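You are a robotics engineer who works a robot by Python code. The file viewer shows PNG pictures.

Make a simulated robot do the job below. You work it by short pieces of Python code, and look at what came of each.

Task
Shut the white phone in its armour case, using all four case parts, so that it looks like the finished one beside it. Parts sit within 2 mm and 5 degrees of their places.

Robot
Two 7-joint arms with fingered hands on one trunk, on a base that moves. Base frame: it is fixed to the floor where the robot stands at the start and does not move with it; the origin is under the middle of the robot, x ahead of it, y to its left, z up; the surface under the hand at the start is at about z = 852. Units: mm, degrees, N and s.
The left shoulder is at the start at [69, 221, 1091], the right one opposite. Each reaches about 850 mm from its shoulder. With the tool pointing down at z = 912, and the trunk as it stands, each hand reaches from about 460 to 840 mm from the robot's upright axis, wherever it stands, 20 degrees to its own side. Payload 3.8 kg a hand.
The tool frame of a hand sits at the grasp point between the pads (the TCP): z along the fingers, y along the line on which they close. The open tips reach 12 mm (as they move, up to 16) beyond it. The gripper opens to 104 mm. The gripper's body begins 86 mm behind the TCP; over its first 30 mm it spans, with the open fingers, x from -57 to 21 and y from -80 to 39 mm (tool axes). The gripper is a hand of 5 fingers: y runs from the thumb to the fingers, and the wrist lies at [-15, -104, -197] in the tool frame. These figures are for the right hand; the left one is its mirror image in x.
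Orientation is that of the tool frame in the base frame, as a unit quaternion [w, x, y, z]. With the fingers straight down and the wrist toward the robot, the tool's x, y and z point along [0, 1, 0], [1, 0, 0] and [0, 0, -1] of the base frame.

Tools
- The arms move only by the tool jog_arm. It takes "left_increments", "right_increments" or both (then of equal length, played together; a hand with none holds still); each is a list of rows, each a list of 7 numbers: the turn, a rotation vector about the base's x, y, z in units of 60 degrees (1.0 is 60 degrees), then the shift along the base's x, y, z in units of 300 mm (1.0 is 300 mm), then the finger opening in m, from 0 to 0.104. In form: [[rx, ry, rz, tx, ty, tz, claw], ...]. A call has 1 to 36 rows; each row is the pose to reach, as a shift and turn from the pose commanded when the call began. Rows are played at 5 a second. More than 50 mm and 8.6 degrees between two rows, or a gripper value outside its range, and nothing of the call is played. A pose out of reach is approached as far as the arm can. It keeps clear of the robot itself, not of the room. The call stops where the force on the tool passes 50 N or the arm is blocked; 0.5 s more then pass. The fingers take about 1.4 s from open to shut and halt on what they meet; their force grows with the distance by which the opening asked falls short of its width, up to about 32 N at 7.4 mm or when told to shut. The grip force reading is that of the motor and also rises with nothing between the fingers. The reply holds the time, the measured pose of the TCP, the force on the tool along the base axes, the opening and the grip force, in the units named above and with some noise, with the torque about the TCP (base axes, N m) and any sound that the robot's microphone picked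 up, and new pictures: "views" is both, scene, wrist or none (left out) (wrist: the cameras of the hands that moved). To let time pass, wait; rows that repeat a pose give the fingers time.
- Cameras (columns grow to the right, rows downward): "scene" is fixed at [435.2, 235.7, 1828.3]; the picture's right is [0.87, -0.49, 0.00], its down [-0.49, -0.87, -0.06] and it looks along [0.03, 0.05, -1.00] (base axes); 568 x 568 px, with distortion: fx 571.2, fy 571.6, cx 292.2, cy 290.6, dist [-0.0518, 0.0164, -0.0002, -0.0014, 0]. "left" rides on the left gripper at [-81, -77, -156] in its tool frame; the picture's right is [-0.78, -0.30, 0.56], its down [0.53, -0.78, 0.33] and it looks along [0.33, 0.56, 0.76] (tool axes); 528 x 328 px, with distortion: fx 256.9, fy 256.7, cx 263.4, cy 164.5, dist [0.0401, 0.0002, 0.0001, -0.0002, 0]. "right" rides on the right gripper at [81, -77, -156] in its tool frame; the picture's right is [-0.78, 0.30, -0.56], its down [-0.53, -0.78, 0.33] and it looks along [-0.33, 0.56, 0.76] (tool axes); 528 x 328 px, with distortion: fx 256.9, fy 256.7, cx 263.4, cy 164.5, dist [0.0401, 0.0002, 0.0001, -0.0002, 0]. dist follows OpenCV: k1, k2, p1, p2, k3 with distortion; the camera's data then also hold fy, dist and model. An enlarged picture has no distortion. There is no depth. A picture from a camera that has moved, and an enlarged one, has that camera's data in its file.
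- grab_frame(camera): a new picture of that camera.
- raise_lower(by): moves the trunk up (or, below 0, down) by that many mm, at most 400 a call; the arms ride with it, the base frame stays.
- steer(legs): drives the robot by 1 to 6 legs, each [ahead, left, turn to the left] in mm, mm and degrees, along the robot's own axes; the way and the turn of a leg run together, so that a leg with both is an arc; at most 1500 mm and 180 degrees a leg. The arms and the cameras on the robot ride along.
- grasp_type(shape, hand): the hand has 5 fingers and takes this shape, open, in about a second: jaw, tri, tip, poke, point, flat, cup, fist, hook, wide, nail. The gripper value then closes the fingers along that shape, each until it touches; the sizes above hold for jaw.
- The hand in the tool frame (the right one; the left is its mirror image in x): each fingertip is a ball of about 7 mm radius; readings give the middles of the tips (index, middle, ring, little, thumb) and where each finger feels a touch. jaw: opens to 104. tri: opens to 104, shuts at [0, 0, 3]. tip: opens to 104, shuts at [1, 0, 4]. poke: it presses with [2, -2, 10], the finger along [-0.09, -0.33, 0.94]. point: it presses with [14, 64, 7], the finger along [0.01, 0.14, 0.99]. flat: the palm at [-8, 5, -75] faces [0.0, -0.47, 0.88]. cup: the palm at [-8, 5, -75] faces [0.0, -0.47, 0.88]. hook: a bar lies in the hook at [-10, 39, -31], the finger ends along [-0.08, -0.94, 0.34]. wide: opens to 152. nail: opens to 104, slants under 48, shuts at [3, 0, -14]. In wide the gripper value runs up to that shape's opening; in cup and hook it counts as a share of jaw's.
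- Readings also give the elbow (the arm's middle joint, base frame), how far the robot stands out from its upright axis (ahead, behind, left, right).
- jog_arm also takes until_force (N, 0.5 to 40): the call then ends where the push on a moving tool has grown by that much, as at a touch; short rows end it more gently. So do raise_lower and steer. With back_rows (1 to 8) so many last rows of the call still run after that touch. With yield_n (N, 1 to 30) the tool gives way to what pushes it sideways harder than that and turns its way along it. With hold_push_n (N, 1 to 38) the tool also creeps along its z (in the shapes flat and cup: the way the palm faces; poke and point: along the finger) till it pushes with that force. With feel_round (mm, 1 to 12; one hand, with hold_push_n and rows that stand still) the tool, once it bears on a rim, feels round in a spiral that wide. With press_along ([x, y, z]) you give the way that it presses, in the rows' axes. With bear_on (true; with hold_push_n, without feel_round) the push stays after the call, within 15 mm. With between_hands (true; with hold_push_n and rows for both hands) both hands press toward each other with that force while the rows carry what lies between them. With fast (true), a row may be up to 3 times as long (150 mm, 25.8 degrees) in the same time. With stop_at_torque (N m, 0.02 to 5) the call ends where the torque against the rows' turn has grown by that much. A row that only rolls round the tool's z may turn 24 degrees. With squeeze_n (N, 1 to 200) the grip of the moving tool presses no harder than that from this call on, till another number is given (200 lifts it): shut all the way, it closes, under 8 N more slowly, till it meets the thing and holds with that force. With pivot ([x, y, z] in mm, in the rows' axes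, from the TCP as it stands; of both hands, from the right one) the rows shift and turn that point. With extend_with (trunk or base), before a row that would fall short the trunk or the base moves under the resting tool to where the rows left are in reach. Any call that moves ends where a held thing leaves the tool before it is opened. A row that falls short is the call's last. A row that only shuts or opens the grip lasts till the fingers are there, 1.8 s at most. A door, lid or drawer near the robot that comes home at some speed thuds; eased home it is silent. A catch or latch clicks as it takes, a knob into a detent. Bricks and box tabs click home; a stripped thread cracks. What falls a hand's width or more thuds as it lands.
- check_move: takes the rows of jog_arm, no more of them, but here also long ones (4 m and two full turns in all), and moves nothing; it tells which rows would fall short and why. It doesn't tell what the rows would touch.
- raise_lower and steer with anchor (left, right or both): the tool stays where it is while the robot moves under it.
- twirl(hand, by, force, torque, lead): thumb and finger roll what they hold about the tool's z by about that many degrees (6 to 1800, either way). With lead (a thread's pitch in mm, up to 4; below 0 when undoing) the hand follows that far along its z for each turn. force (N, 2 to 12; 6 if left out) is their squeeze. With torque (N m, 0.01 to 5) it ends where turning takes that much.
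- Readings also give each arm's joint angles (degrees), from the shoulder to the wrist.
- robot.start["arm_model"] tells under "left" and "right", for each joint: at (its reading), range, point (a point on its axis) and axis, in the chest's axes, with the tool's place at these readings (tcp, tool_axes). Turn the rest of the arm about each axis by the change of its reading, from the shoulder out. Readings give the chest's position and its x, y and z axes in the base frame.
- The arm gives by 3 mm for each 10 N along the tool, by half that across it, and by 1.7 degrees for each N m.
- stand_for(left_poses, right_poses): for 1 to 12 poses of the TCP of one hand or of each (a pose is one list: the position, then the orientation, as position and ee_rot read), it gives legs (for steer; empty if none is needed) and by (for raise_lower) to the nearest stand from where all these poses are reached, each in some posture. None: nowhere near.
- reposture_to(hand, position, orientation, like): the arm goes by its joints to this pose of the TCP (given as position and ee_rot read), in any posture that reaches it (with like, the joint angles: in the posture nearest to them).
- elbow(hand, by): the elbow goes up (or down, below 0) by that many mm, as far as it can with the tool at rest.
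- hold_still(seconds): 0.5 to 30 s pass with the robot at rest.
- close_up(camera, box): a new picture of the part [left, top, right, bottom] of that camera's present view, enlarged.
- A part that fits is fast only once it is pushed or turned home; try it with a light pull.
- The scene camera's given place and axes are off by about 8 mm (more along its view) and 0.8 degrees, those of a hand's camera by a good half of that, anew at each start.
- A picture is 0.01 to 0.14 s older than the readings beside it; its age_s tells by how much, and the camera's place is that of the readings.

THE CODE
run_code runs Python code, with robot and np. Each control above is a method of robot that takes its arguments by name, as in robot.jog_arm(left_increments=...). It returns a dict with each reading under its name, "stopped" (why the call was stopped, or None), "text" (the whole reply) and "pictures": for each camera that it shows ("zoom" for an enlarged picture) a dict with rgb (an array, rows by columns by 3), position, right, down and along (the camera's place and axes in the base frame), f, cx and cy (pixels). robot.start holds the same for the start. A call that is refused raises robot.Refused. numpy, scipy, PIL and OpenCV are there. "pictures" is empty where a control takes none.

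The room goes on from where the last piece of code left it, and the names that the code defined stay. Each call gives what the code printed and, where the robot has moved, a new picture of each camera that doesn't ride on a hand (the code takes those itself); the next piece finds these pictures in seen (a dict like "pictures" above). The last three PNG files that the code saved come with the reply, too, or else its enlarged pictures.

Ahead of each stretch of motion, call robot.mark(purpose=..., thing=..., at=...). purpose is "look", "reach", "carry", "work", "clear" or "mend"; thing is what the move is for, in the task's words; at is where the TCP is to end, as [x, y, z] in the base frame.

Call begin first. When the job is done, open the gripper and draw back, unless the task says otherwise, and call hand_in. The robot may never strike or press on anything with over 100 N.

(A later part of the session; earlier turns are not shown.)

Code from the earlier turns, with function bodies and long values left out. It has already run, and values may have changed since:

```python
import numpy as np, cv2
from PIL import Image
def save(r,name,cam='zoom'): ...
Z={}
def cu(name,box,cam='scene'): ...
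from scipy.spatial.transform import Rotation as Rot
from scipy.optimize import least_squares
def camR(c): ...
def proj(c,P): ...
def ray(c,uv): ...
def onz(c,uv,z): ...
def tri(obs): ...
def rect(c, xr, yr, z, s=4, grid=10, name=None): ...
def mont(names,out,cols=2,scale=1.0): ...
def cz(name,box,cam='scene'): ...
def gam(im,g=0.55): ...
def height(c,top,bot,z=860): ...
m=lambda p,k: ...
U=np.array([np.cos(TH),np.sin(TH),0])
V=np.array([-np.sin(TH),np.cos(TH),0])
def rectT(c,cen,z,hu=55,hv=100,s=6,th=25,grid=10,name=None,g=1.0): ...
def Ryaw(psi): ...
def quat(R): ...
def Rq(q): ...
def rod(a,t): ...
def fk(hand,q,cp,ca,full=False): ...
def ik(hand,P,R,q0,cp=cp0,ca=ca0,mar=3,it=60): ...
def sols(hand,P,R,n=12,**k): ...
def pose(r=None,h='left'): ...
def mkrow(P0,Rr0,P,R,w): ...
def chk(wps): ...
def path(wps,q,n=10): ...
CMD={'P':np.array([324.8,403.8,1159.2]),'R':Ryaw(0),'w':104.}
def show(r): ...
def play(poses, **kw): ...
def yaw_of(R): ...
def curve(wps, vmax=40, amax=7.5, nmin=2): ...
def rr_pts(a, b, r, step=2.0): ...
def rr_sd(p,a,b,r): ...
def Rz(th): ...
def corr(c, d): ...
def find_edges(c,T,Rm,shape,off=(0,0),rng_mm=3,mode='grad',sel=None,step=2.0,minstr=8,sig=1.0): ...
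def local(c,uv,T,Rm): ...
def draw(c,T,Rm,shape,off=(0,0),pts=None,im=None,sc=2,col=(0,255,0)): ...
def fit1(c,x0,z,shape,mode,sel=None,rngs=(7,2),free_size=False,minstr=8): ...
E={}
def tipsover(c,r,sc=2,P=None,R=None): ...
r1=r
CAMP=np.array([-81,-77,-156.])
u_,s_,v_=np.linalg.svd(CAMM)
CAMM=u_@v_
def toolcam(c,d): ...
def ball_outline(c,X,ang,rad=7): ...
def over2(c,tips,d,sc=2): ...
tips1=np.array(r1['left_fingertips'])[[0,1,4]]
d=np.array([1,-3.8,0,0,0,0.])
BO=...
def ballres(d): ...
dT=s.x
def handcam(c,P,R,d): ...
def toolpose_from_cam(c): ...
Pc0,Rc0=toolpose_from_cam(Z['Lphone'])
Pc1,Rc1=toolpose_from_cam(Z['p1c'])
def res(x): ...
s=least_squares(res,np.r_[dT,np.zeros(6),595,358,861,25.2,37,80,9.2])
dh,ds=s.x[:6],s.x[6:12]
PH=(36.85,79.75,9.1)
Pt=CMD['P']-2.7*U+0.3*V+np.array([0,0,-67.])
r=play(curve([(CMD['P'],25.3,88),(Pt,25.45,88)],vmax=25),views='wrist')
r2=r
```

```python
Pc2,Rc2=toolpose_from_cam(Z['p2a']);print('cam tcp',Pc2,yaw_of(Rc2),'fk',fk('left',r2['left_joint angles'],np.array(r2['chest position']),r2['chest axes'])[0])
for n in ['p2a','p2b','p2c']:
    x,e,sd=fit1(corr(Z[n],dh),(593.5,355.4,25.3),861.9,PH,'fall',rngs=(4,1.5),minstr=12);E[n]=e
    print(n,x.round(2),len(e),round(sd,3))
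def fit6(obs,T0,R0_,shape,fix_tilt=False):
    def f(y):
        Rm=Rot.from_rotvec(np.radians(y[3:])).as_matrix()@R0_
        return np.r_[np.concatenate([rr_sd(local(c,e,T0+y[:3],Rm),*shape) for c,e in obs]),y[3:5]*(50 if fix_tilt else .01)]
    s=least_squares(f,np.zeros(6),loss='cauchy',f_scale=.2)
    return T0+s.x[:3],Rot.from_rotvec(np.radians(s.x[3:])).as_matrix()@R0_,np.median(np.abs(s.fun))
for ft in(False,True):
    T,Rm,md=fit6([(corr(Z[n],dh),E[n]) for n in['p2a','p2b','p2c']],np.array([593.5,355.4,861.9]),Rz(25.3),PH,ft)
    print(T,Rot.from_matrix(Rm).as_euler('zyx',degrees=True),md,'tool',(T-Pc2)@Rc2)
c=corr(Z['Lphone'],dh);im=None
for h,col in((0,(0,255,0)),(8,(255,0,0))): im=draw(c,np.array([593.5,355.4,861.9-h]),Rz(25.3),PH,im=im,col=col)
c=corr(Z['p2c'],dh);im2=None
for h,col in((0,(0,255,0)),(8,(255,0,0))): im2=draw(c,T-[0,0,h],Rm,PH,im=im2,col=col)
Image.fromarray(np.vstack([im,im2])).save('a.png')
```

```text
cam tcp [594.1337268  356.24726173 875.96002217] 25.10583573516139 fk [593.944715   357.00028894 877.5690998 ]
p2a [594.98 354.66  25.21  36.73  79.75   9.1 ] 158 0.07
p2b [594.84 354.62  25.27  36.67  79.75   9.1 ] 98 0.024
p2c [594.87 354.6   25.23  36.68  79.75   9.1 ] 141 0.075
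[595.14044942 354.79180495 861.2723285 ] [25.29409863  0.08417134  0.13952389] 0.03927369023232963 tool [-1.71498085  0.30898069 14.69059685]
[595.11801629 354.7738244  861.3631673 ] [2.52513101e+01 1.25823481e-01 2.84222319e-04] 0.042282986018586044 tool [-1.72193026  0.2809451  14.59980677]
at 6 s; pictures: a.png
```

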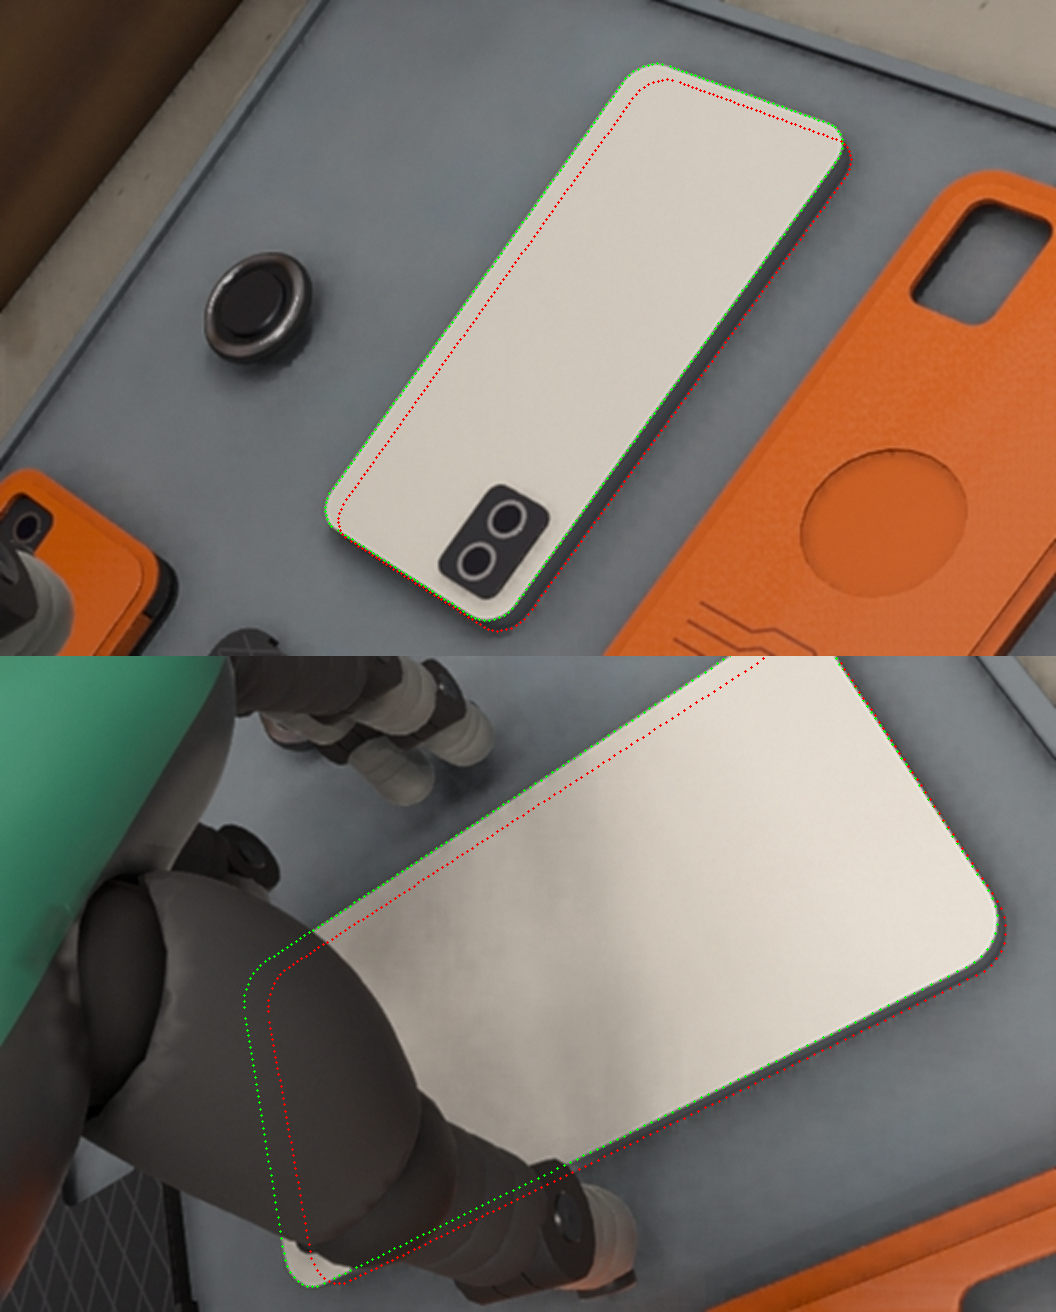

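```python
B=CMD['P']-1.4*V+0.3*U
ps=[(B+[0,0,-z],Ryaw(25.5),88) for z in [3.5,6.5,8,9,9.8,10.5,11.2,11.9,12.6,13.3,14]]
cmd_before=CMD['P'].copy()
r=play(ps,until_force=2.0);print(r['text'][:900]);r3=r
```

```text
t 9.2 stopped stopped in row 11 (left hand): the force on the tool changed by as much as was asked; the commanded pose now lies on the row's line, as far along as the tool got P [596.1 357.4 866.6] yaw/pitch/roll [25.42 -0.1  -0.06] F [-0.4, 0.2, 1.7] T [0.04, -0.04, 0.03] w 88.4 gf 0.0
  tips [[-7.9, 51.2, 4.7], [7.7, 51.5, 3.9], [25.4, -6.8, -54.9], [35.6, -7.5, -62.0], [-0.2, -51.2, 2.7]] q [-30.2, 132.2, 20.6, 101.6, 73.7, -42.5, 81.3]
   {'left_touch': [None, [12.3, 51.7, 11.5], None, None, None], "left joints allow a turn about the tool's z of": [30.0, -90.0], 'stopped in row 11 (left hand)': "the force on the tool changed by as much as was asked; the commanded pose now lies on the row's line, as far along as the tool got"}
clock: 9.2
left_position: [596.1, 357.4, 866.6]
left_ee_rot: [0.001, 0.534, 0.845, 0.0]
left_ft_force: [-0.4, 0.2, 1.7]
left_ft_torque: [0.04, -0.04, 0.03]
left_grip_width: 88.4
left_grasp_force: 0.0
left_shape: tri
left_fingertips: [[-7.9, 51.2, 4.7], [7.7, 51.5, 3.9], [25.4, -6.8, -54.9], [35.6, -7.5, -62.0], [-0.2, -51.2, 2.7]]
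left_touch: [-, [12.3, 51.7, 11.5], -, -, -]
left_joint angles: [-30.2, 132.2, 20.6, 101.6, 73.7, -42.5, 81.3]
left_elbow: [226.8, 428.0, 1225.8]
right_position: [495.6, 25.0, 1093.5]
right_ee_rot: [-0.001, 0.707, 0.707, 0.0]
right_ft_force: [0.4, 0.1, -0.1]
right_ft_torque: [0.01, 0.01, 0.01]
right_grip_width: 103.6
right_grasp_force: 0.0
right_shape: jaw
right_fingertips: [[6.0, 57.8, 2.9], [-11.3, 58.5, 4.0], [-27.8, 58.6, 0.1], [-43.3, 57.2, -18.5], [-0.1, -58.8, 2.7]]
right_joint angles: [138.6, 22.1, -95.3, 100.0, -91.2, 84.7, -102.0]
right_elbow: [297.3,
at 9 s; pictures: scene
```

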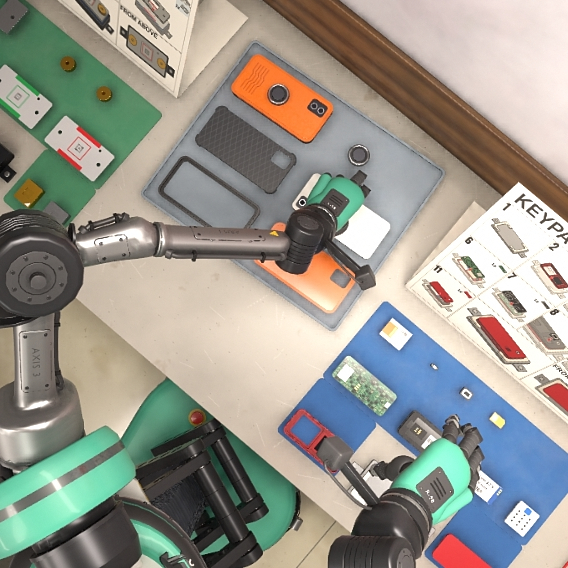

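```python
CMD['R']=Ryaw(25.5)
B=CMD['P']+[0,0,0.6]
r=play([(B,CMD['R'],88),(B,CMD['R'],0),(B,CMD['R'],0),(B,CMD['R'],0)],squeeze_n=14,views='wrist');r4=r
cz('p3a',[200,100,470,320],'left');cz('p3b',[212,140,300,195],'left');cz('p3c',[240,240,328,295],'left');Z['L3']=r['pictures']['left']
mont(['L3','p3a','p3b','p3c'],'a.png',2,1.3)
```

```text
t 11.1 stopped None P [595.9 357.5 867. ] yaw/pitch/roll [25.42  0.03 -0.26] F [1.1, 0.9, 0.1] T [-0.01, -0.01, 0.01] w 69.5 gf 14.2
  tips [[-8.8, 41.1, 4.1], [8.5, 41.4, 4.2], [25.2, -7.8, -58.2], [35.6, -8.3, -63.9], [-0.4, -43.1, 3.0]] q [-30.2, 132.1, 20.6, 101.4, 74.1, -42.4, 80.9]
   {'left_mean force': [0.93, 0.77, 1.22], 'left_touch': [[-9.2, 36.0, 3.1], [8.8, 36.2, 5.1], None, None, [0.0, -38.3, 3.7]], "left joints allow a turn about the tool's z of": [120.0, -90.0]}
at 11 s; pictures: scene, a.png
```

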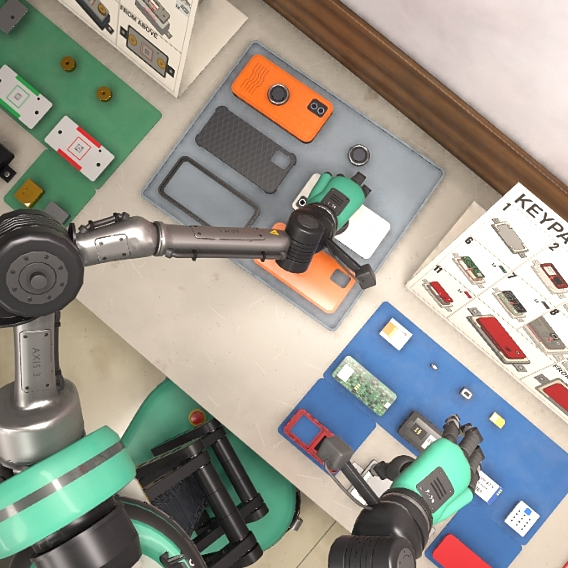

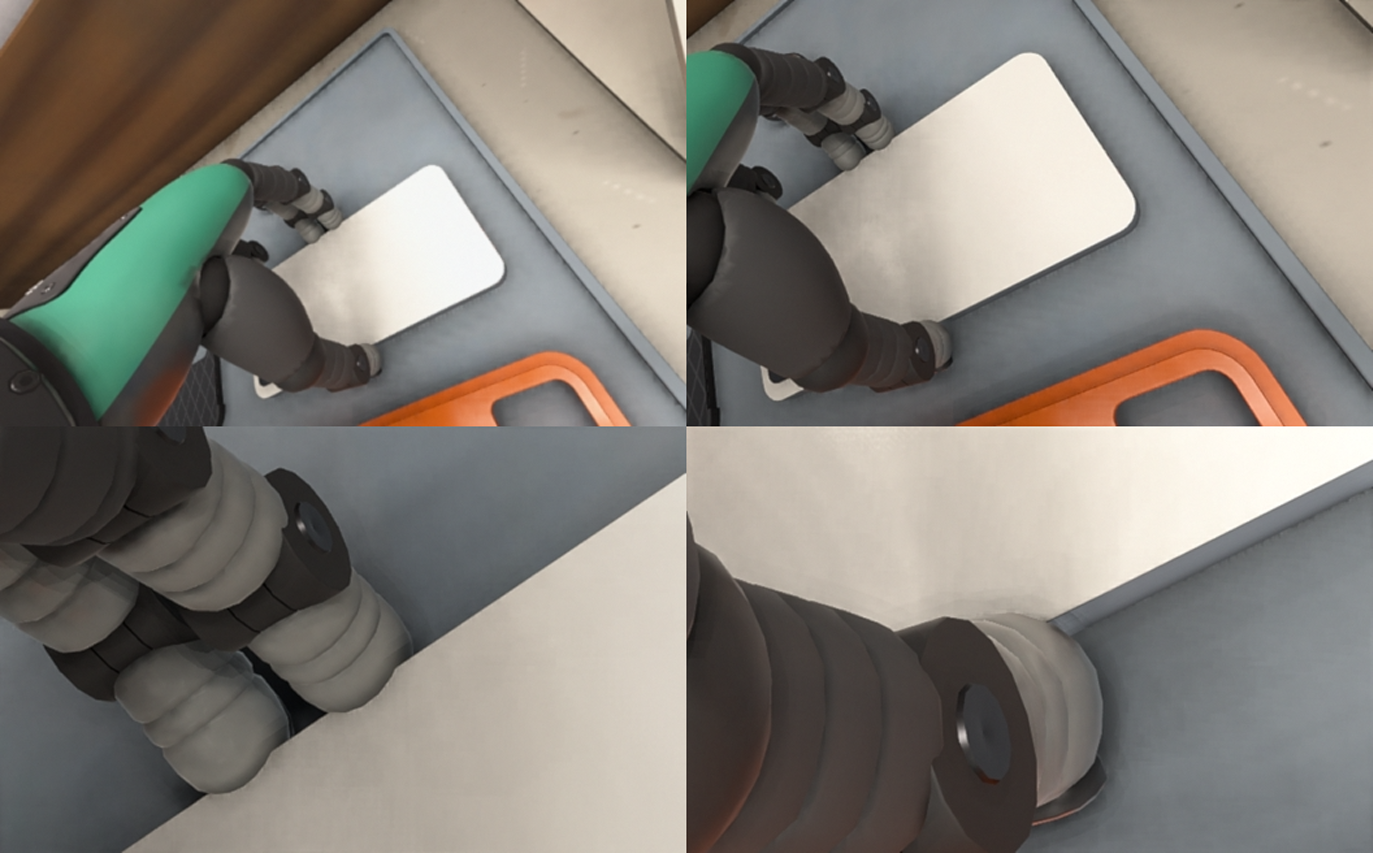

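```python
cz('frame2',[153,143,273,263])
for n,d in(('frame2',ds),('Lframe',dh)):
    x,e,sd=fit1(corr(Z[n],d),(410,489,25.3),856,(33.5,76,6),'fall',rngs=(7,3,1.5),free_size=True);E[n+'_in']=e;print(n,'inner',x.round(2),len(e),round(sd,3))
    x,e,sd=fit1(corr(Z[n],d),x[:3],857,(41,84.2,12),'rise',rngs=(3,1.5),free_size=True);E[n+'_out']=e;print(n,'outer',x.round(2),len(e),round(sd,3))
FR=x[:2].copy()
rectT(corr(Z['frame2'],ds),FR,857,s=6,th=25.3,g=.6,name='a.png',hu=50,hv=92)
robot.mark(purpose='carry',thing='white phone into the front frame',at=[float(FR[0]),float(FR[1]),869])
B=CMD['P'].copy()
r=play([(B+[0,0,z],CMD['R'],0) for z in(2,6,13,22,30,35)],views='wrist');r5=r
cz('p4a',[200,100,470,320],'left');Z['L4']=r['pictures']['left']
mont(['L4','p4a'],'b.png',2,1.3)
fr=np.r_[FR,895]
wp=[(CMD['P']*(1-t)+fr*t+[0,0,25*np.sin(np.pi*t)],25.5-180*t) for t in np.linspace(0,1,19)[1:]]+[(np.r_[FR,868],-154.6)]
print(robot.check_move(left_increments=[mkrow(CMD['P'],CMD['R'],P,Ryaw(p),0) for P,p in wp])['text'])
```

```text
frame2 inner [411.02 489.24  25.31  33.27  75.53   7.07] 178 0.048
frame2 outer [411.79 488.12  25.34  41.3   82.69   8.08] 175 0.093
Lframe inner [410.36 488.89  25.36  33.19  75.67   7.2 ] 210 0.042
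Lframe outer [410.82 489.76  25.36  42.04  84.41  13.2 ] 234 0.061
t 12.9 stopped None P [597.7 356.5 903. ] yaw/pitch/roll [25.42  0.03 -0.26] F [0.3, -0.5, -1.3] T [-0.02, -0.04, 0.0] w 57.9 gf 14.7
  tips [[-9.1, 35.0, 4.2], [8.6, 35.1, 4.4], [25.2, -3.8, -66.0], [37.1, -6.6, -70.0], [-0.1, -38.6, 2.9]] q [-26.0, 131.6, 21.5, 101.3, 79.2, -45.5, 75.6]
   {'left_touch': [[-8.8, 31.0, 4.1], [8.7, 31.3, 3.7], None, None, [5.5, -43.1, 10.9]], "left joints allow a turn about the tool's z of": [130.0, -90.0]}
left hand would fall short: row 18, 19 (row 18: joint 2, 7 at its end (1 is at the shoulder); short by 1.0 mm and 14.0 degrees; another posture of the arm reaches the last pose; with extend_with the robot looks for a place from which the rows are in reach)
left fingertips at the last pose, as now bent (base frame): [[374.0, 482.0, 864.0], [382.0, 467.0, 864.0], [424.0, 468.0, 934.0], [431.0, 458.0, 938.0], [445.0, 506.0, 865.0]]
at 13 s; pictures: scene, a.png, b.png
```

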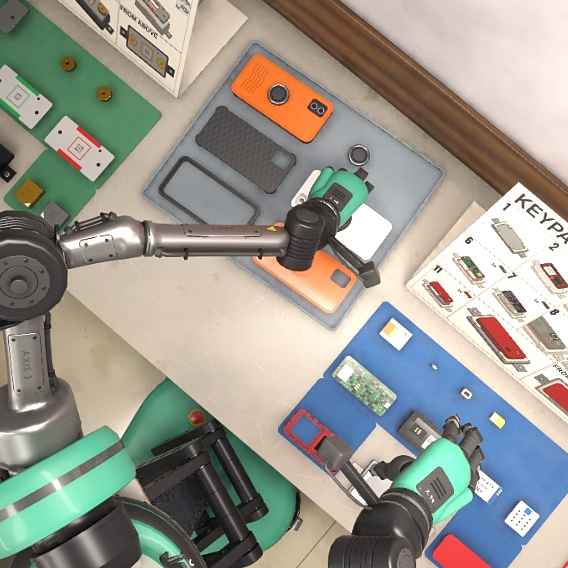

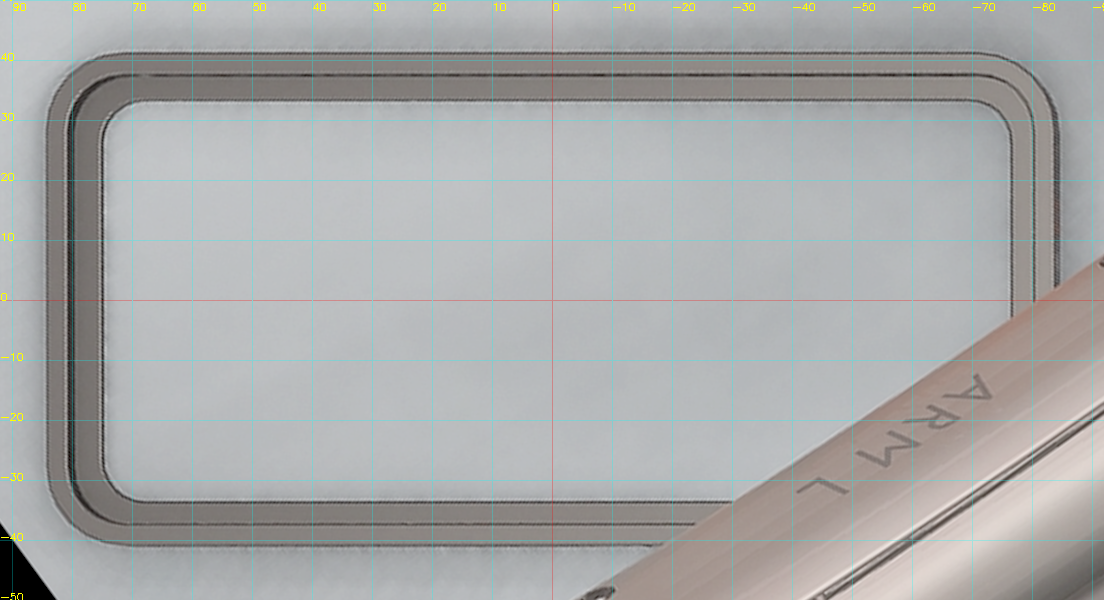

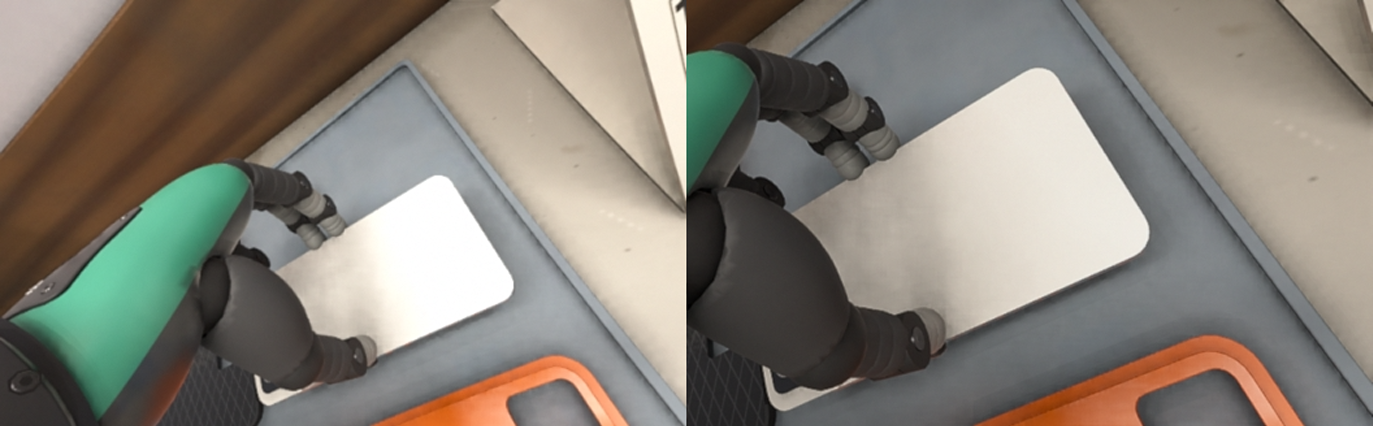

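```python
cz('p4b',[212,140,300,195],'left');cz('p4c',[240,240,328,295],'left');cz('p4d',[320,120,420,250],'left');cz('p4e',[185,265,273,320],'left')
mont(['p4b','p4c','p4d','p4e'],'a.png',2,1.3)
def white_contour(c,thr=120):
    im=c['rgb'].astype(int);m=((im.min(2)>thr)&(im[...,0]>=im[...,2]-5)).astype(np.uint8)
    n,lab,st,_=cv2.connectedComponentsWithStats(m);return lab,st
def track(cams,T,Rm,shape,mode='fall',rngs=(8,4,2,1.2),sel=None,fix_tilt=False,minstr=12):
    for rg in rngs:
        obs=[(c,find_edges(c,T,Rm,shape,rng_mm=rg,mode=mode,sel=sel,minstr=minstr)) for c in cams]
        obs=[o for o in obs if len(o[1])]
        T0,R0_=T,Rm
        def f(y):
            Rr=Rot.from_rotvec(np.radians(y[3:])).as_matrix()@R0_
            return np.r_[np.concatenate([rr_sd(local(c,e,T0+y[:3],Rr),*shape) for c,e in obs]),y[3:5]*(50 if fix_tilt else .01)]
        s=least_squares(f,np.zeros(6),loss='cauchy',f_scale=.15*rg)
        T,Rm=T0+s.x[:3],Rot.from_rotvec(np.radians(s.x[3:])).as_matrix()@R0_
    return T,Rm,np.median(np.abs(s.fun)),obs
RT=np.array([[0,1,0],[1,0,0],[0,0,-1.]]).T  # part axes (u,v,up) in the tool frame
def rep(T,Rm): return np.round(T,2),np.round(Rot.from_matrix(RT.T@Rm).as_euler('xyz',degrees=True),2)
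for n in('p3a','p4a'):
    T,Rm,md,obs=track([toolcam(Z[n],dh)],np.array([0,-1,4. if n=='p3a' else 9]),RT,PH);print(n,rep(T,Rm),md)
Image.fromarray(draw(toolcam(Z['p4a'],dh),T,Rm,PH,pts=obs[0][1])).save('b.png')
print(r5['text'][:700])
```

```text
p3a (array([-0.96, -0.55,  3.57]), array([ 0.27, -0.02,  0.2 ])) 0.019830940713189804
p4a (array([-0.63, -5.57,  6.63]), array([ 2.61, -5.04, -0.96])) 0.01929038154656304
clock: 12.9
left_position: [597.7, 356.5, 903.0]
left_ee_rot: [0.001, 0.534, 0.845, -0.002]
left_ft_force: [0.3, -0.5, -1.3]
left_ft_torque: [-0.02, -0.04, 0.0]
left_grip_width: 57.9
left_grasp_force: 14.7
left_shape: tri
left_fingertips: [[-9.1, 35.0, 4.2], [8.6, 35.1, 4.4], [25.2, -3.8, -66.0], [37.1, -6.6, -70.0], [-0.1, -38.6, 2.9]]
left_touch: [[-8.8, 31.0, 4.1], [8.7, 31.3, 3.7], -, -, [5.5, -43.1, 10.9]]
left_joint angles: [-26.0, 131.6, 21.5, 101.3, 79.2, -45.5, 75.6]
left_elbow: [211.0, 432.5, 1234.8]
right_position: [495.9, 25.1, 1093.4]
right_ee_rot: [-0.001, 0.707, 0.707, 0.0]
right_ft_force: [0.1, 0.5, -0.1]
right_ft_torque: [0.02, 0.03, -0.02]
right_grip_width: 103.6
right_gras
at 13 s; pictures: a.png, b.png
```

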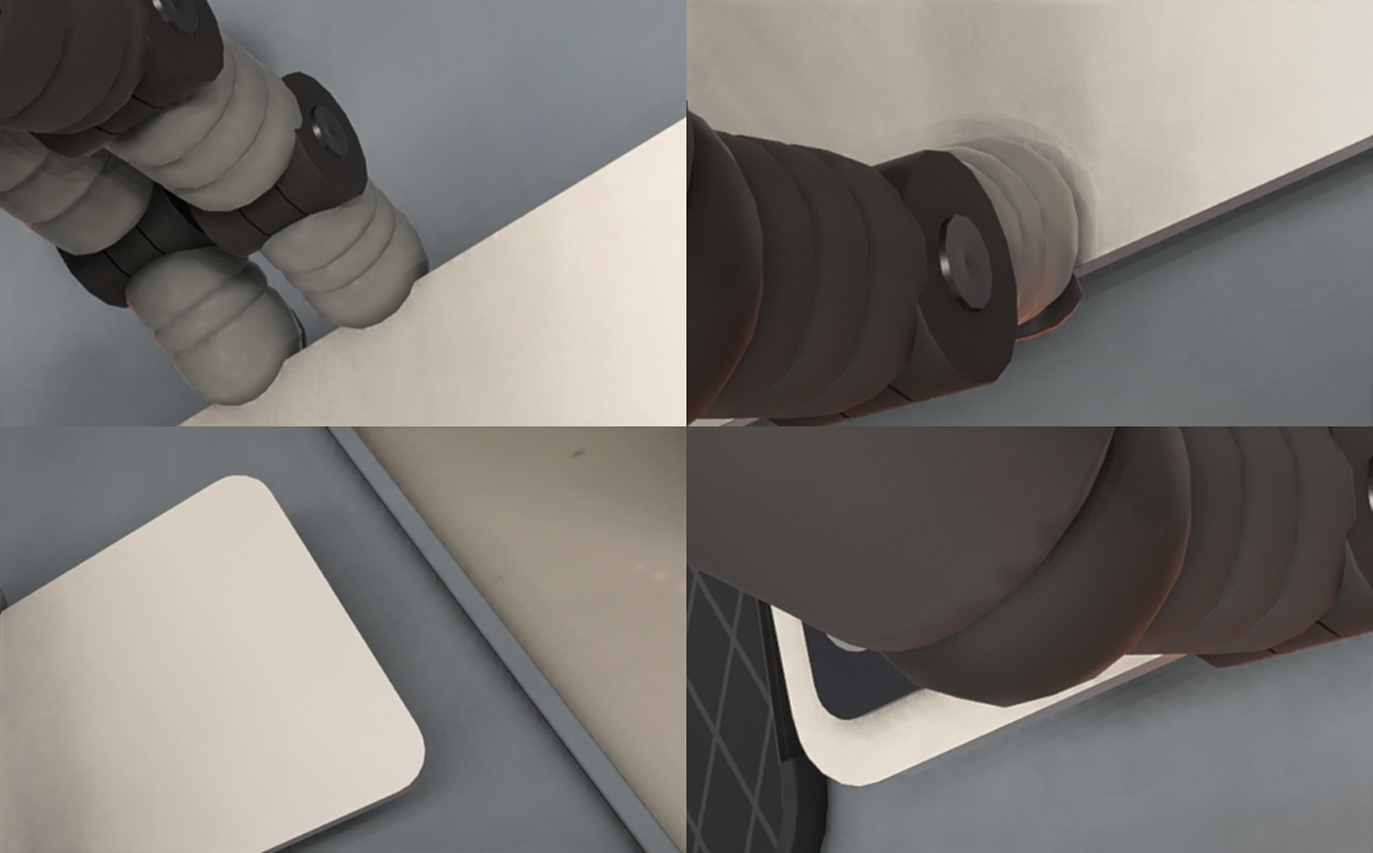

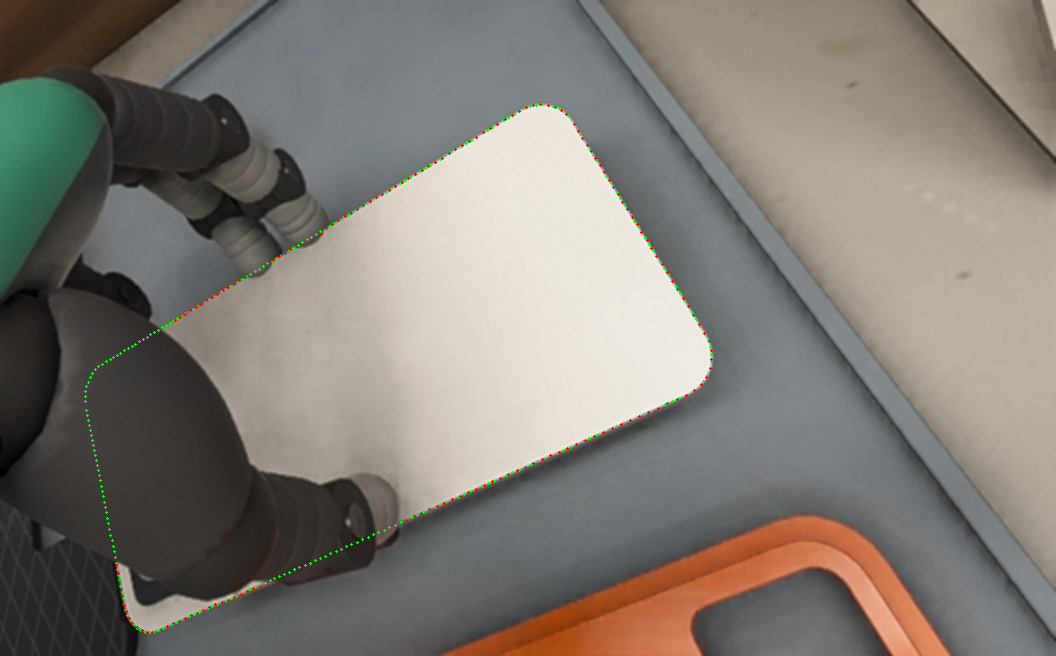

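```python
robot.mark(purpose='mend',thing='white phone: set it down and grip it lower',at=[596,357,868])
Rin=Rm.copy();Tin=T.copy()
Rlev=Rz(25.4)@Rin.T          # tool orientation that makes the phone level
ctr=CMD['P']+CMD['R']@Tin     # phone's top centre now
tgt=np.r_[(CMD['P']+CMD['R']@np.array([-.6,-.5,0]))[:2],863.3]
def lerpR(A,B,t): return Rot.from_rotvec(t*Rot.from_matrix(B@A.T).as_rotvec()).as_matrix()@A
ps=[]
for t,dz in[(.2,27),(.5,19),(.8,11),(1,6),(1,3.5),(1,2.2),(1,1.2),(1,.4),(1,-.3),(1,-1),(1,-1.7)]:
    Rk=lerpR(CMD['R'],Rlev,t);ck=ctr*(1-t)+tgt*t;ck[2]=tgt[2]+dz
    ps.append((ck-Rk@Tin,Rk,0))
r=play(ps,until_force=3.0,views='wrist')
cz('p5a',[200,100,470,320],'left')
T,Rm,md,obs=track([toolcam(Z['p5a'],dh)],Tin,Rin,PH);print(rep(T,Rm),md)
P,R=pose(r);print(P+R@T,Rot.from_matrix(R@Rm).as_euler('xyz',degrees=True))
Image.fromarray(draw(toolcam(Z['p5a'],dh),T,Rm,PH,pts=obs[0][1])).save('b.png')
```

```text
t 15.5 stopped None P [599.5 359.1 869.3] yaw/pitch/roll [26.31  3.29 -4.43] F [-0.6, -0.2, 1.5] T [-0.03, 0.05, 0.01] w 58.7 gf 13.5
  tips [[-9.1, 35.0, 4.2], [8.3, 34.2, 3.1], [25.2, -3.8, -66.0], [37.1, -6.6, -70.0], [-1.1, -38.5, 2.9]] q [-32.4, 131.3, 23.5, 96.0, 85.3, -43.0, 70.9]
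   {'left_touch': [[-9.2, 29.9, 3.2], [9.8, 31.2, 3.8], None, None, [3.5, -42.6, 10.4]], "left joints allow a turn about the tool's z of": [110.0, -80.0]}
(array([-1.28, -5.71,  6.81]), array([ 2.62, -5.56,  0.04])) 0.016114218281673587
[594.56384464 354.92853028 863.06176257] [ 0.10788667 -0.64565798 26.3563226 ]
at 16 s; pictures: scene, b.png
```

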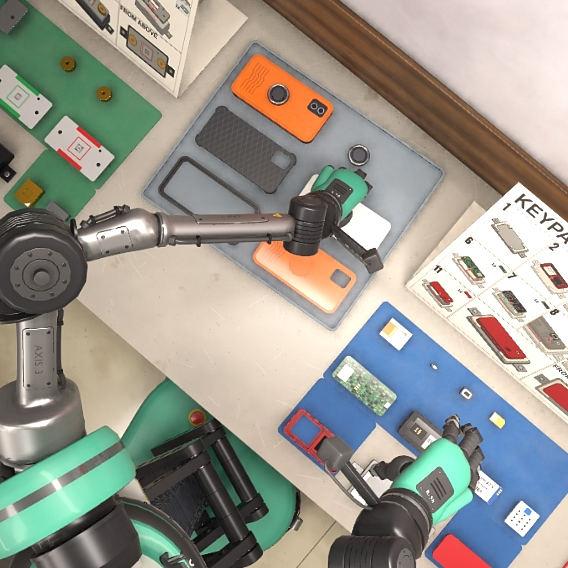

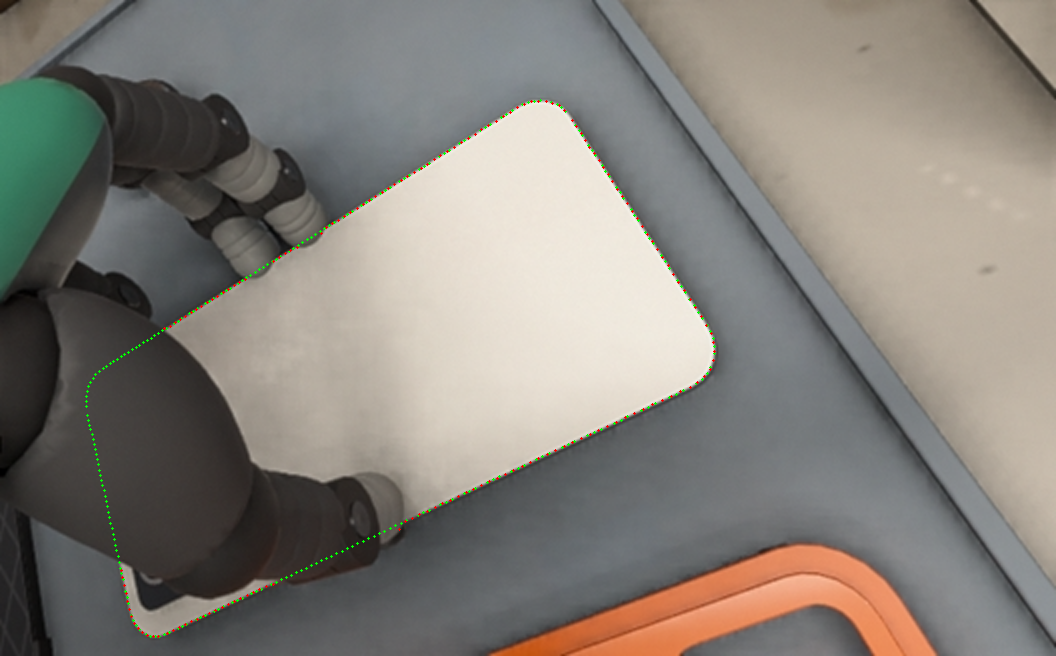

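```python
def Rtilt(psi,tv=0,tu=0):
    R=Ryaw(psi);u=R[:,1];v=R[:,0]
    return Rot.from_rotvec(np.radians(-tv*v+tu*u)).as_matrix()@R
Pp=P+R@T
Rg=Rtilt(26.2,0.9)
Pr=np.r_[Pp[:2],869.5]-0.3*U
# rows are relative: start from the reading
CMD['P']=P.copy();Rs_=CMD['R'].copy()
ps=[(P+[0,0,.8],Rs_,86),(P+[0,0,.8],Rs_,86),(P+[0,0,1],Rs_,86)]
for t in(.35,.7,1): ps.append((P*(1-t)+Pr*t+[0,0,1-t],lerpR(Rs_,Rg,t),86))
ps+=[(Pr-[0,0,1.5],Rg,86)]
r=play(ps,views='wrist')
cz('p6a',[200,100,470,320],'left')
T,Rm,md,obs=track([toolcam(Z['p6a'],dh)],np.array([0,0,5.]),RT,PH);print(rep(T,Rm),md)
Image.fromarray(draw(toolcam(Z['p6a'],dh),T,Rm,PH,pts=obs[0][1])).save('b.png')
```

```text
t 18.3 stopped None P [596.1 356.6 866.5] yaw/pitch/roll [26.41 -0.91  0.38] F [-0.2, -0.8, 0.3] T [0.03, 0.01, 0.05] w 84.8 gf 0.0
  tips [[-9.2, 50.7, 4.4], [7.9, 49.7, 4.2], [25.8, -6.6, -55.7], [36.5, -8.1, -62.1], [0.1, -50.9, 3.2]] q [-30.2, 132.7, 20.5, 102.2, 71.7, -43.1, 84.4]
   {"left joints allow a turn about the tool's z of": [30.0, -90.0]}
(array([-0.17, -1.27,  3.06]), array([0.11, 1.03, 0.38])) 0.020905104884368697
at 19 s; pictures: scene, b.png
```

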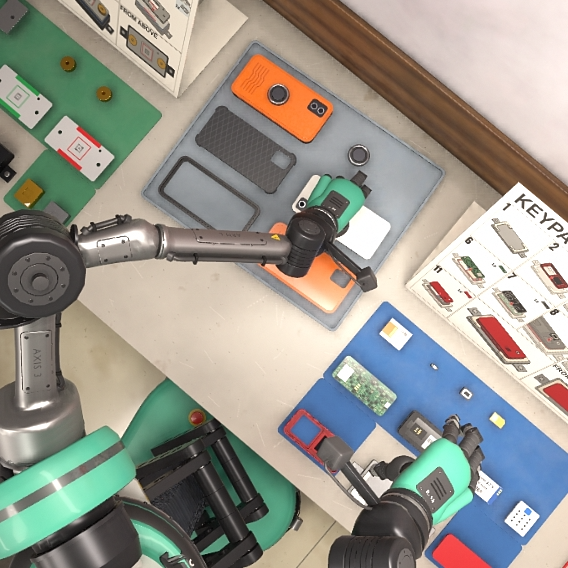

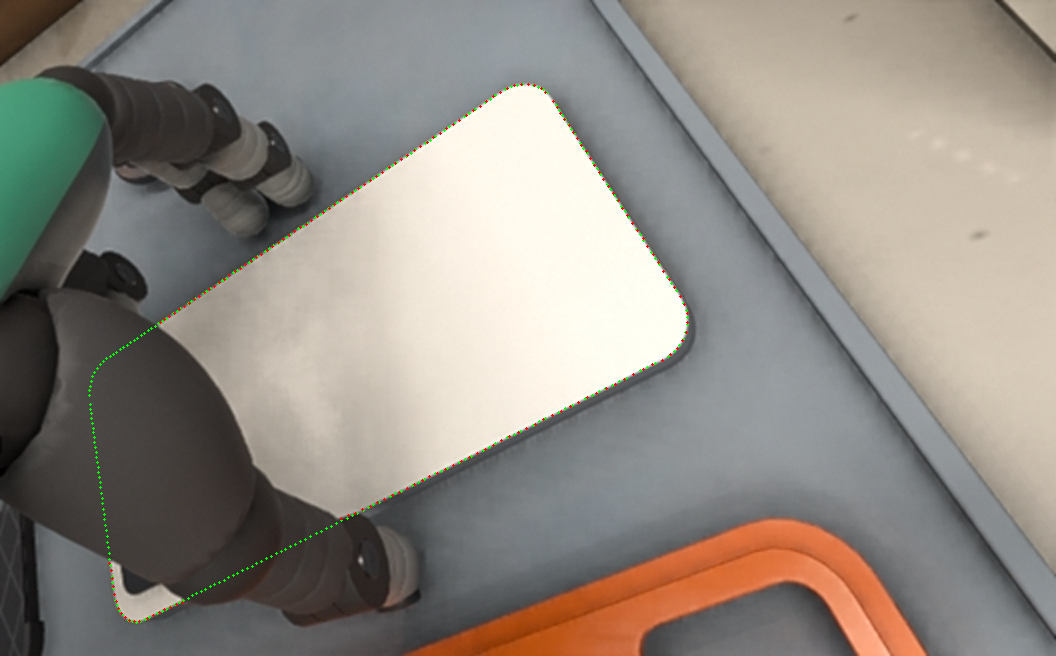

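```python
B=CMD['P'].copy();Rk=CMD['R'].copy()
r=play([(B,Rk,86),(B,Rk,0),(B,Rk,0),(B,Rk,0)],squeeze_n=7,hold_push_n=3,views='wrist')
CMD['R']=Rk
def inhand(name,T,Rm,shape=PH,mode='fall',box=[200,100,470,320],**k):
    cz(name,box,'left')
    T,Rm,md,obs=track([toolcam(Z[name],dh)],T,Rm,shape,mode=mode,**k);print('in hand',rep(T,Rm),round(md,3))
    Image.fromarray(draw(toolcam(Z[name],dh),T,Rm,shape,pts=obs[0][1])).save('b.png');return T,Rm
T,Rm=inhand('p7a',T,Rm)
```

```text
t 20.7 stopped None P [596.1 354.9 865.8] yaw/pitch/roll [26.4  -0.63  0.15] F [-0.2, 0.2, 1.9] T [-0.1, 0.17, -0.02] w 69.0 gf 7.3
  tips [[-8.5, 39.8, 4.1], [8.1, 40.9, 4.6], [24.8, -7.1, -63.1], [35.9, -7.2, -67.5], [-0.1, -43.7, 2.8]] q [-30.4, 132.8, 20.6, 102.0, 72.3, -43.1, 83.9]
   {'left_mean force': [-0.55, -0.06, 2.25], 'left_touch': [[-7.6, 35.3, 4.1], [8.0, 35.1, 3.8], None, None, [-0.9, -43.7, 6.2]], "left joints allow a turn about the tool's z of": [30.0, -90.0]}
in hand (array([ 0.35, -0.95,  3.15]), array([0.14, 0.76, 0.24])) 0.019
at 21 s; pictures: scene, b.png
```

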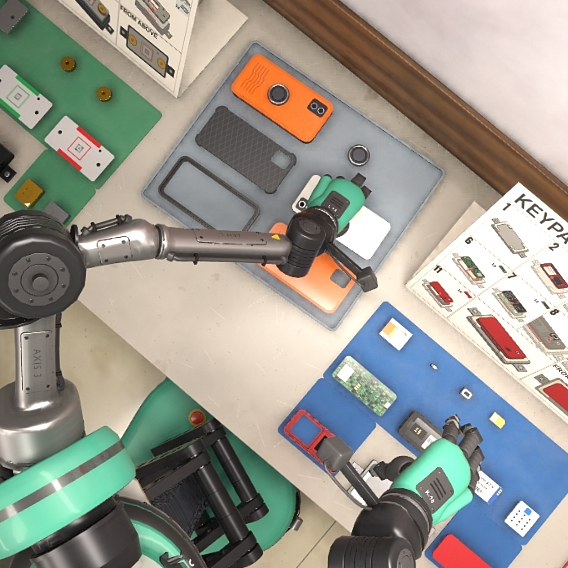

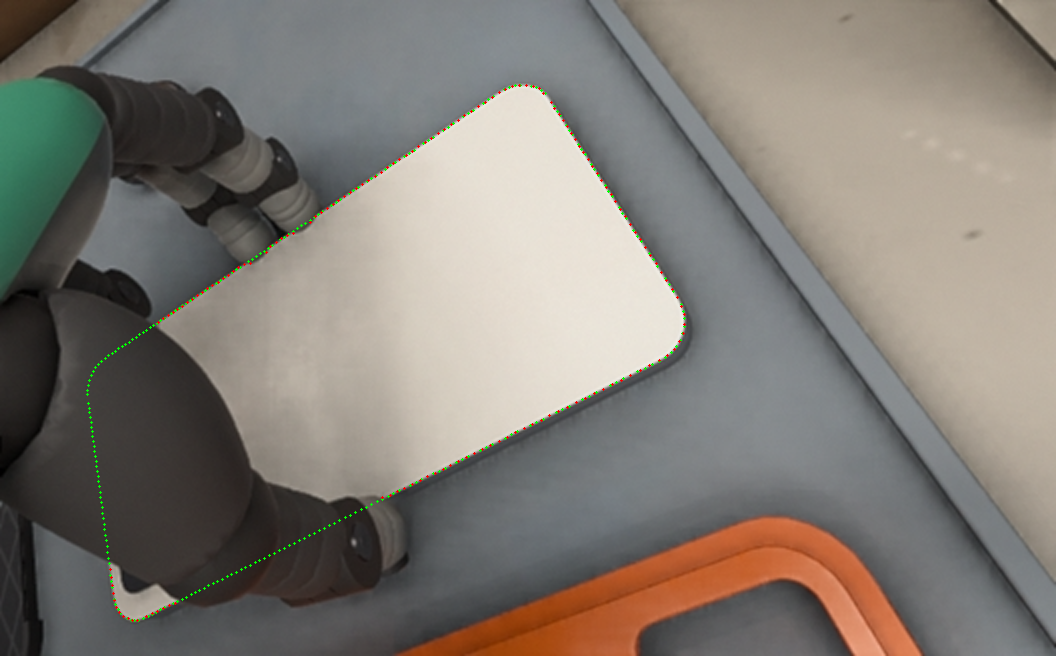

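```python
robot.mark(purpose='carry',thing='white phone into the front frame',at=[float(FR[0]),float(FR[1]),869])
B=CMD['P'].copy()
r=play([(B+[0,0,z],Rk,0) for z in(1.5,3.5,6,7)],views='none')
T,Rm=inhand('p8a',T,Rm)
r=robot.hold_still(seconds=1.0);show(r)
T,Rm=inhand('p8a',T,Rm)
```

```text
t 21.9 stopped None P [596.8 356.6 870.1] yaw/pitch/roll [26.25 -0.91  0.38] F [0.6, 0.9, -1.8] T [0.0, 0.04, -0.03] w 68.6 gf 7.4
  tips [[-8.5, 39.8, 4.1], [8.1, 40.9, 4.6], [25.7, -3.8, -66.3], [37.7, -6.5, -70.8], [-0.1, -43.7, 2.8]] q [-29.7, 132.6, 20.6, 102.2, 72.4, -43.4, 83.6]
   {'left_touch': [[-8.3, 34.7, 3.6], [8.2, 35.0, 4.6], None, None, [-0.1, -38.5, 3.4]], "left joints allow a turn about the tool's z of": [30.0, -90.0]}
in hand (array([ 0.05, -0.84,  3.52]), array([0.31, 0.58, 0.56])) 0.021
t 22.9 stopped None P [597.  356.7 870.2] yaw/pitch/roll [26.25 -0.97  0.48] F [0.8, 0.2, -1.5] T [-0.02, 0.0, -0.02] w 68.6 gf 6.4
  tips [[-8.5, 39.8, 4.1], [8.1, 40.9, 4.6], [25.7, -3.8, -66.3], [37.7, -6.5, -70.8], [-0.1, -43.7, 2.8]] q [-29.7, 132.6, 20.6, 102.2, 72.4, -43.4, 83.6]
   {'left_mean force': [0.08, 0.06, -1.85], 'left_touch': [[-8.1, 35.4, 4.8], [8.3, 34.8, 4.5], None, None, [0.0, -39.0, 3.0]]}
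in hand (array([ 0.05, -0.84,  3.52]), array([0.33, 0.58, 0.56])) 0.022
at 23 s; pictures: scene, b.png
```

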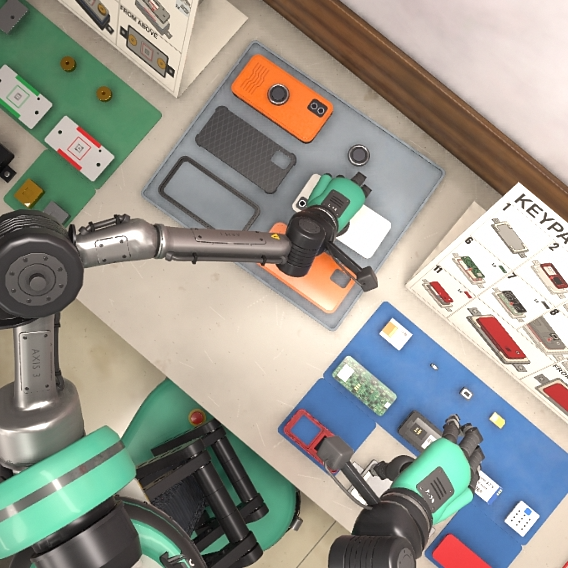

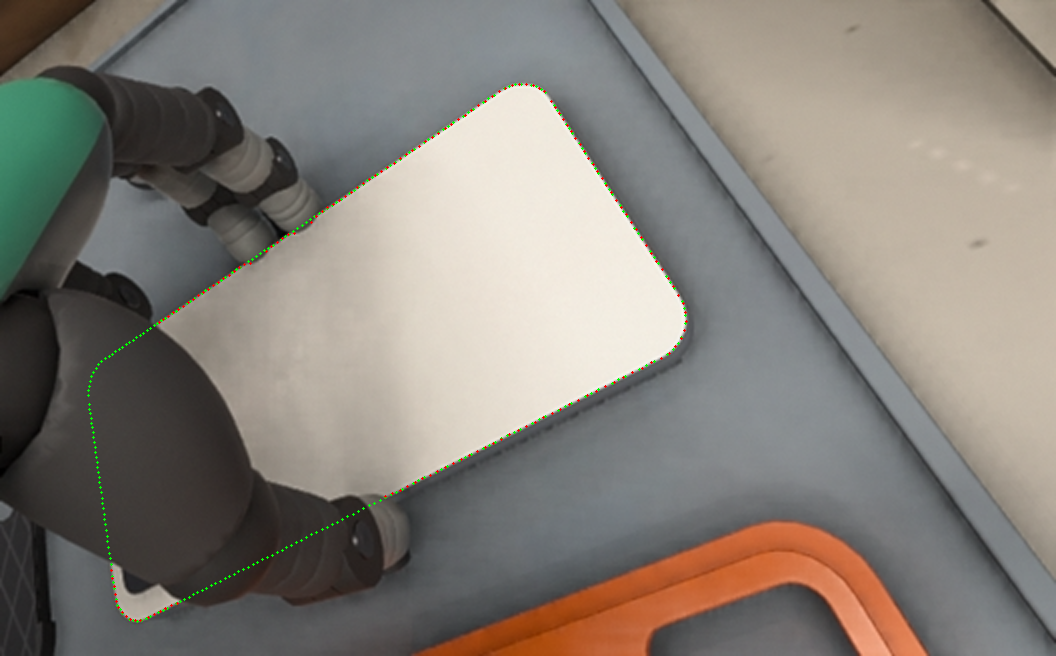

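```python
Tin,Rin=T.copy(),Rm.copy()
def mkpath(sgn,pw_pos,pw_yaw,bulge=(0,0),h=22,n=24,zend=878):
    P0_=CMD['P'];out=[];y0=26.2+.5;y1=25.3+sgn*180
    for t in np.linspace(0,1,n+1)[1:]:
        a=t**pw_pos if pw_pos>0 else 1-(1-t)**(-pw_pos);b=t**pw_yaw if pw_yaw>0 else 1-(1-t)**(-pw_yaw)
        P=P0_*(1-a)+np.r_[FR,zend]*a+np.r_[bulge,0]*np.sin(np.pi*a);P[2]=P0_[2]*(1-t)+zend*t+h*np.sin(np.pi*t)**.5
        out.append((P,Rtilt(y0*(1-b)+y1*b,.6),0))
    out.append((np.r_[FR,867],out[-1][1],0))
    return out
def chk(ps):
    t=robot.check_move(left_increments=[mkrow(CMD['P'],CMD['R'],*p) for p in ps])['text'];return t.split('\n')[0]
for sgn in(-1,1):
    for pp,py,bu in[(1,1,(0,0)),(-2,1,(0,0)),(-3,1.5,(0,0)),(2,1,(0,0)),(1,1,(-70,-70))]:
        print(sgn,pp,py,bu,chk(mkpath(sgn,pp,py,bu)))
```

```text
-1 1 1 (0, 0) left hand would fall short: row 24, 25 (row 24: joint 2, 7 at its end (1 is at the shoulder); short by 1.0 mm and 12.0 degrees; another posture of the arm reaches the last pose; with extend_with the robot looks for a place from which the rows are in reach)
-1 -2 1 (0, 0) left hand would fall short: row 24, 25 (row 24: joint 2, 7 at its end (1 is at the shoulder); short by 1.0 mm and 12.0 degrees; another posture of the arm reaches the last pose; with extend_with the robot looks for a place from which the rows are in reach)
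-1 -3 1.5 (0, 0) left hand would fall short: row 24, 25 (row 24: joint 2, 7 at its end (1 is at the shoulder); short by 2.0 mm and 12.0 degrees; another posture of the arm reaches the last pose; with extend_with the robot looks for a place from which the rows are in reach)
-1 2 1 (0, 0) left hand would fall short: row 24, 25 (row 24: joint 2, 7 at its end (1 is at the shoulder); short by 1.0 mm and 12.0 degrees; another posture of the arm reaches the last pose; with extend_with the robot looks for a place from which the rows are in reach)
-1 1 1 (-70, -70) left hand would fall short: row 24, 25 (row 24: joint 2, 7 at its end (1 is at the shoulder); short by 1.0 mm and 12.0 degrees; another posture of the arm reaches the last pose; with extend_with the robot looks for a place from which the rows are in reach)
1 1 1 (0, 0) left hand would fall short: row 23, 24, 25 (row 23: joint 2, 7 at its end (1 is at the shoulder); short by 9.0 mm and 8.0 degrees; another posture of the arm reaches the last pose; with extend_with the robot looks for a place from which the rows are in reach)
1 -2 1 (0, 0) left hand would fall short: row 23, 24, 25 (row 23: joint 2, 7 at its end (1 is at the shoulder); short by 2.0 mm and 4.0 degrees; another posture of the arm reaches the last pose; with extend_with the robot looks for a place from which the rows are in reach)
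1 -3 1.5 (0, 0) left hand would fall short: row 24, 25 (row 24: joint 2, 7 at its end (1 is at the shoulder); short by 8.0 mm and 12.0 degrees; another posture of the arm reaches the last pose; with extend_with the robot looks for a place from which the rows are in reach)
1 2 1 (0, 0) left hand would fall short: row 22, 23, 24, 25 (row 22: joint 2, 7 at its end (1 is at the shoulder); short by 17.0 mm and 8.0 degrees; another posture of the arm reaches the last pose; with extend_with the robot looks for a place from which the rows are in reach)
1 1 1 (-70, -70) left hand would fall short: row 20, 21, 22, 23, 24, 25 (row 20: joint 2, 7 at its end (1 is at the shoulder); short by 4.0 mm and 4.0 degrees; another posture of the arm reaches the last pose; with extend_with the robot looks for a place from which the rows are in reach)
at 23 s; pictures: scene
```

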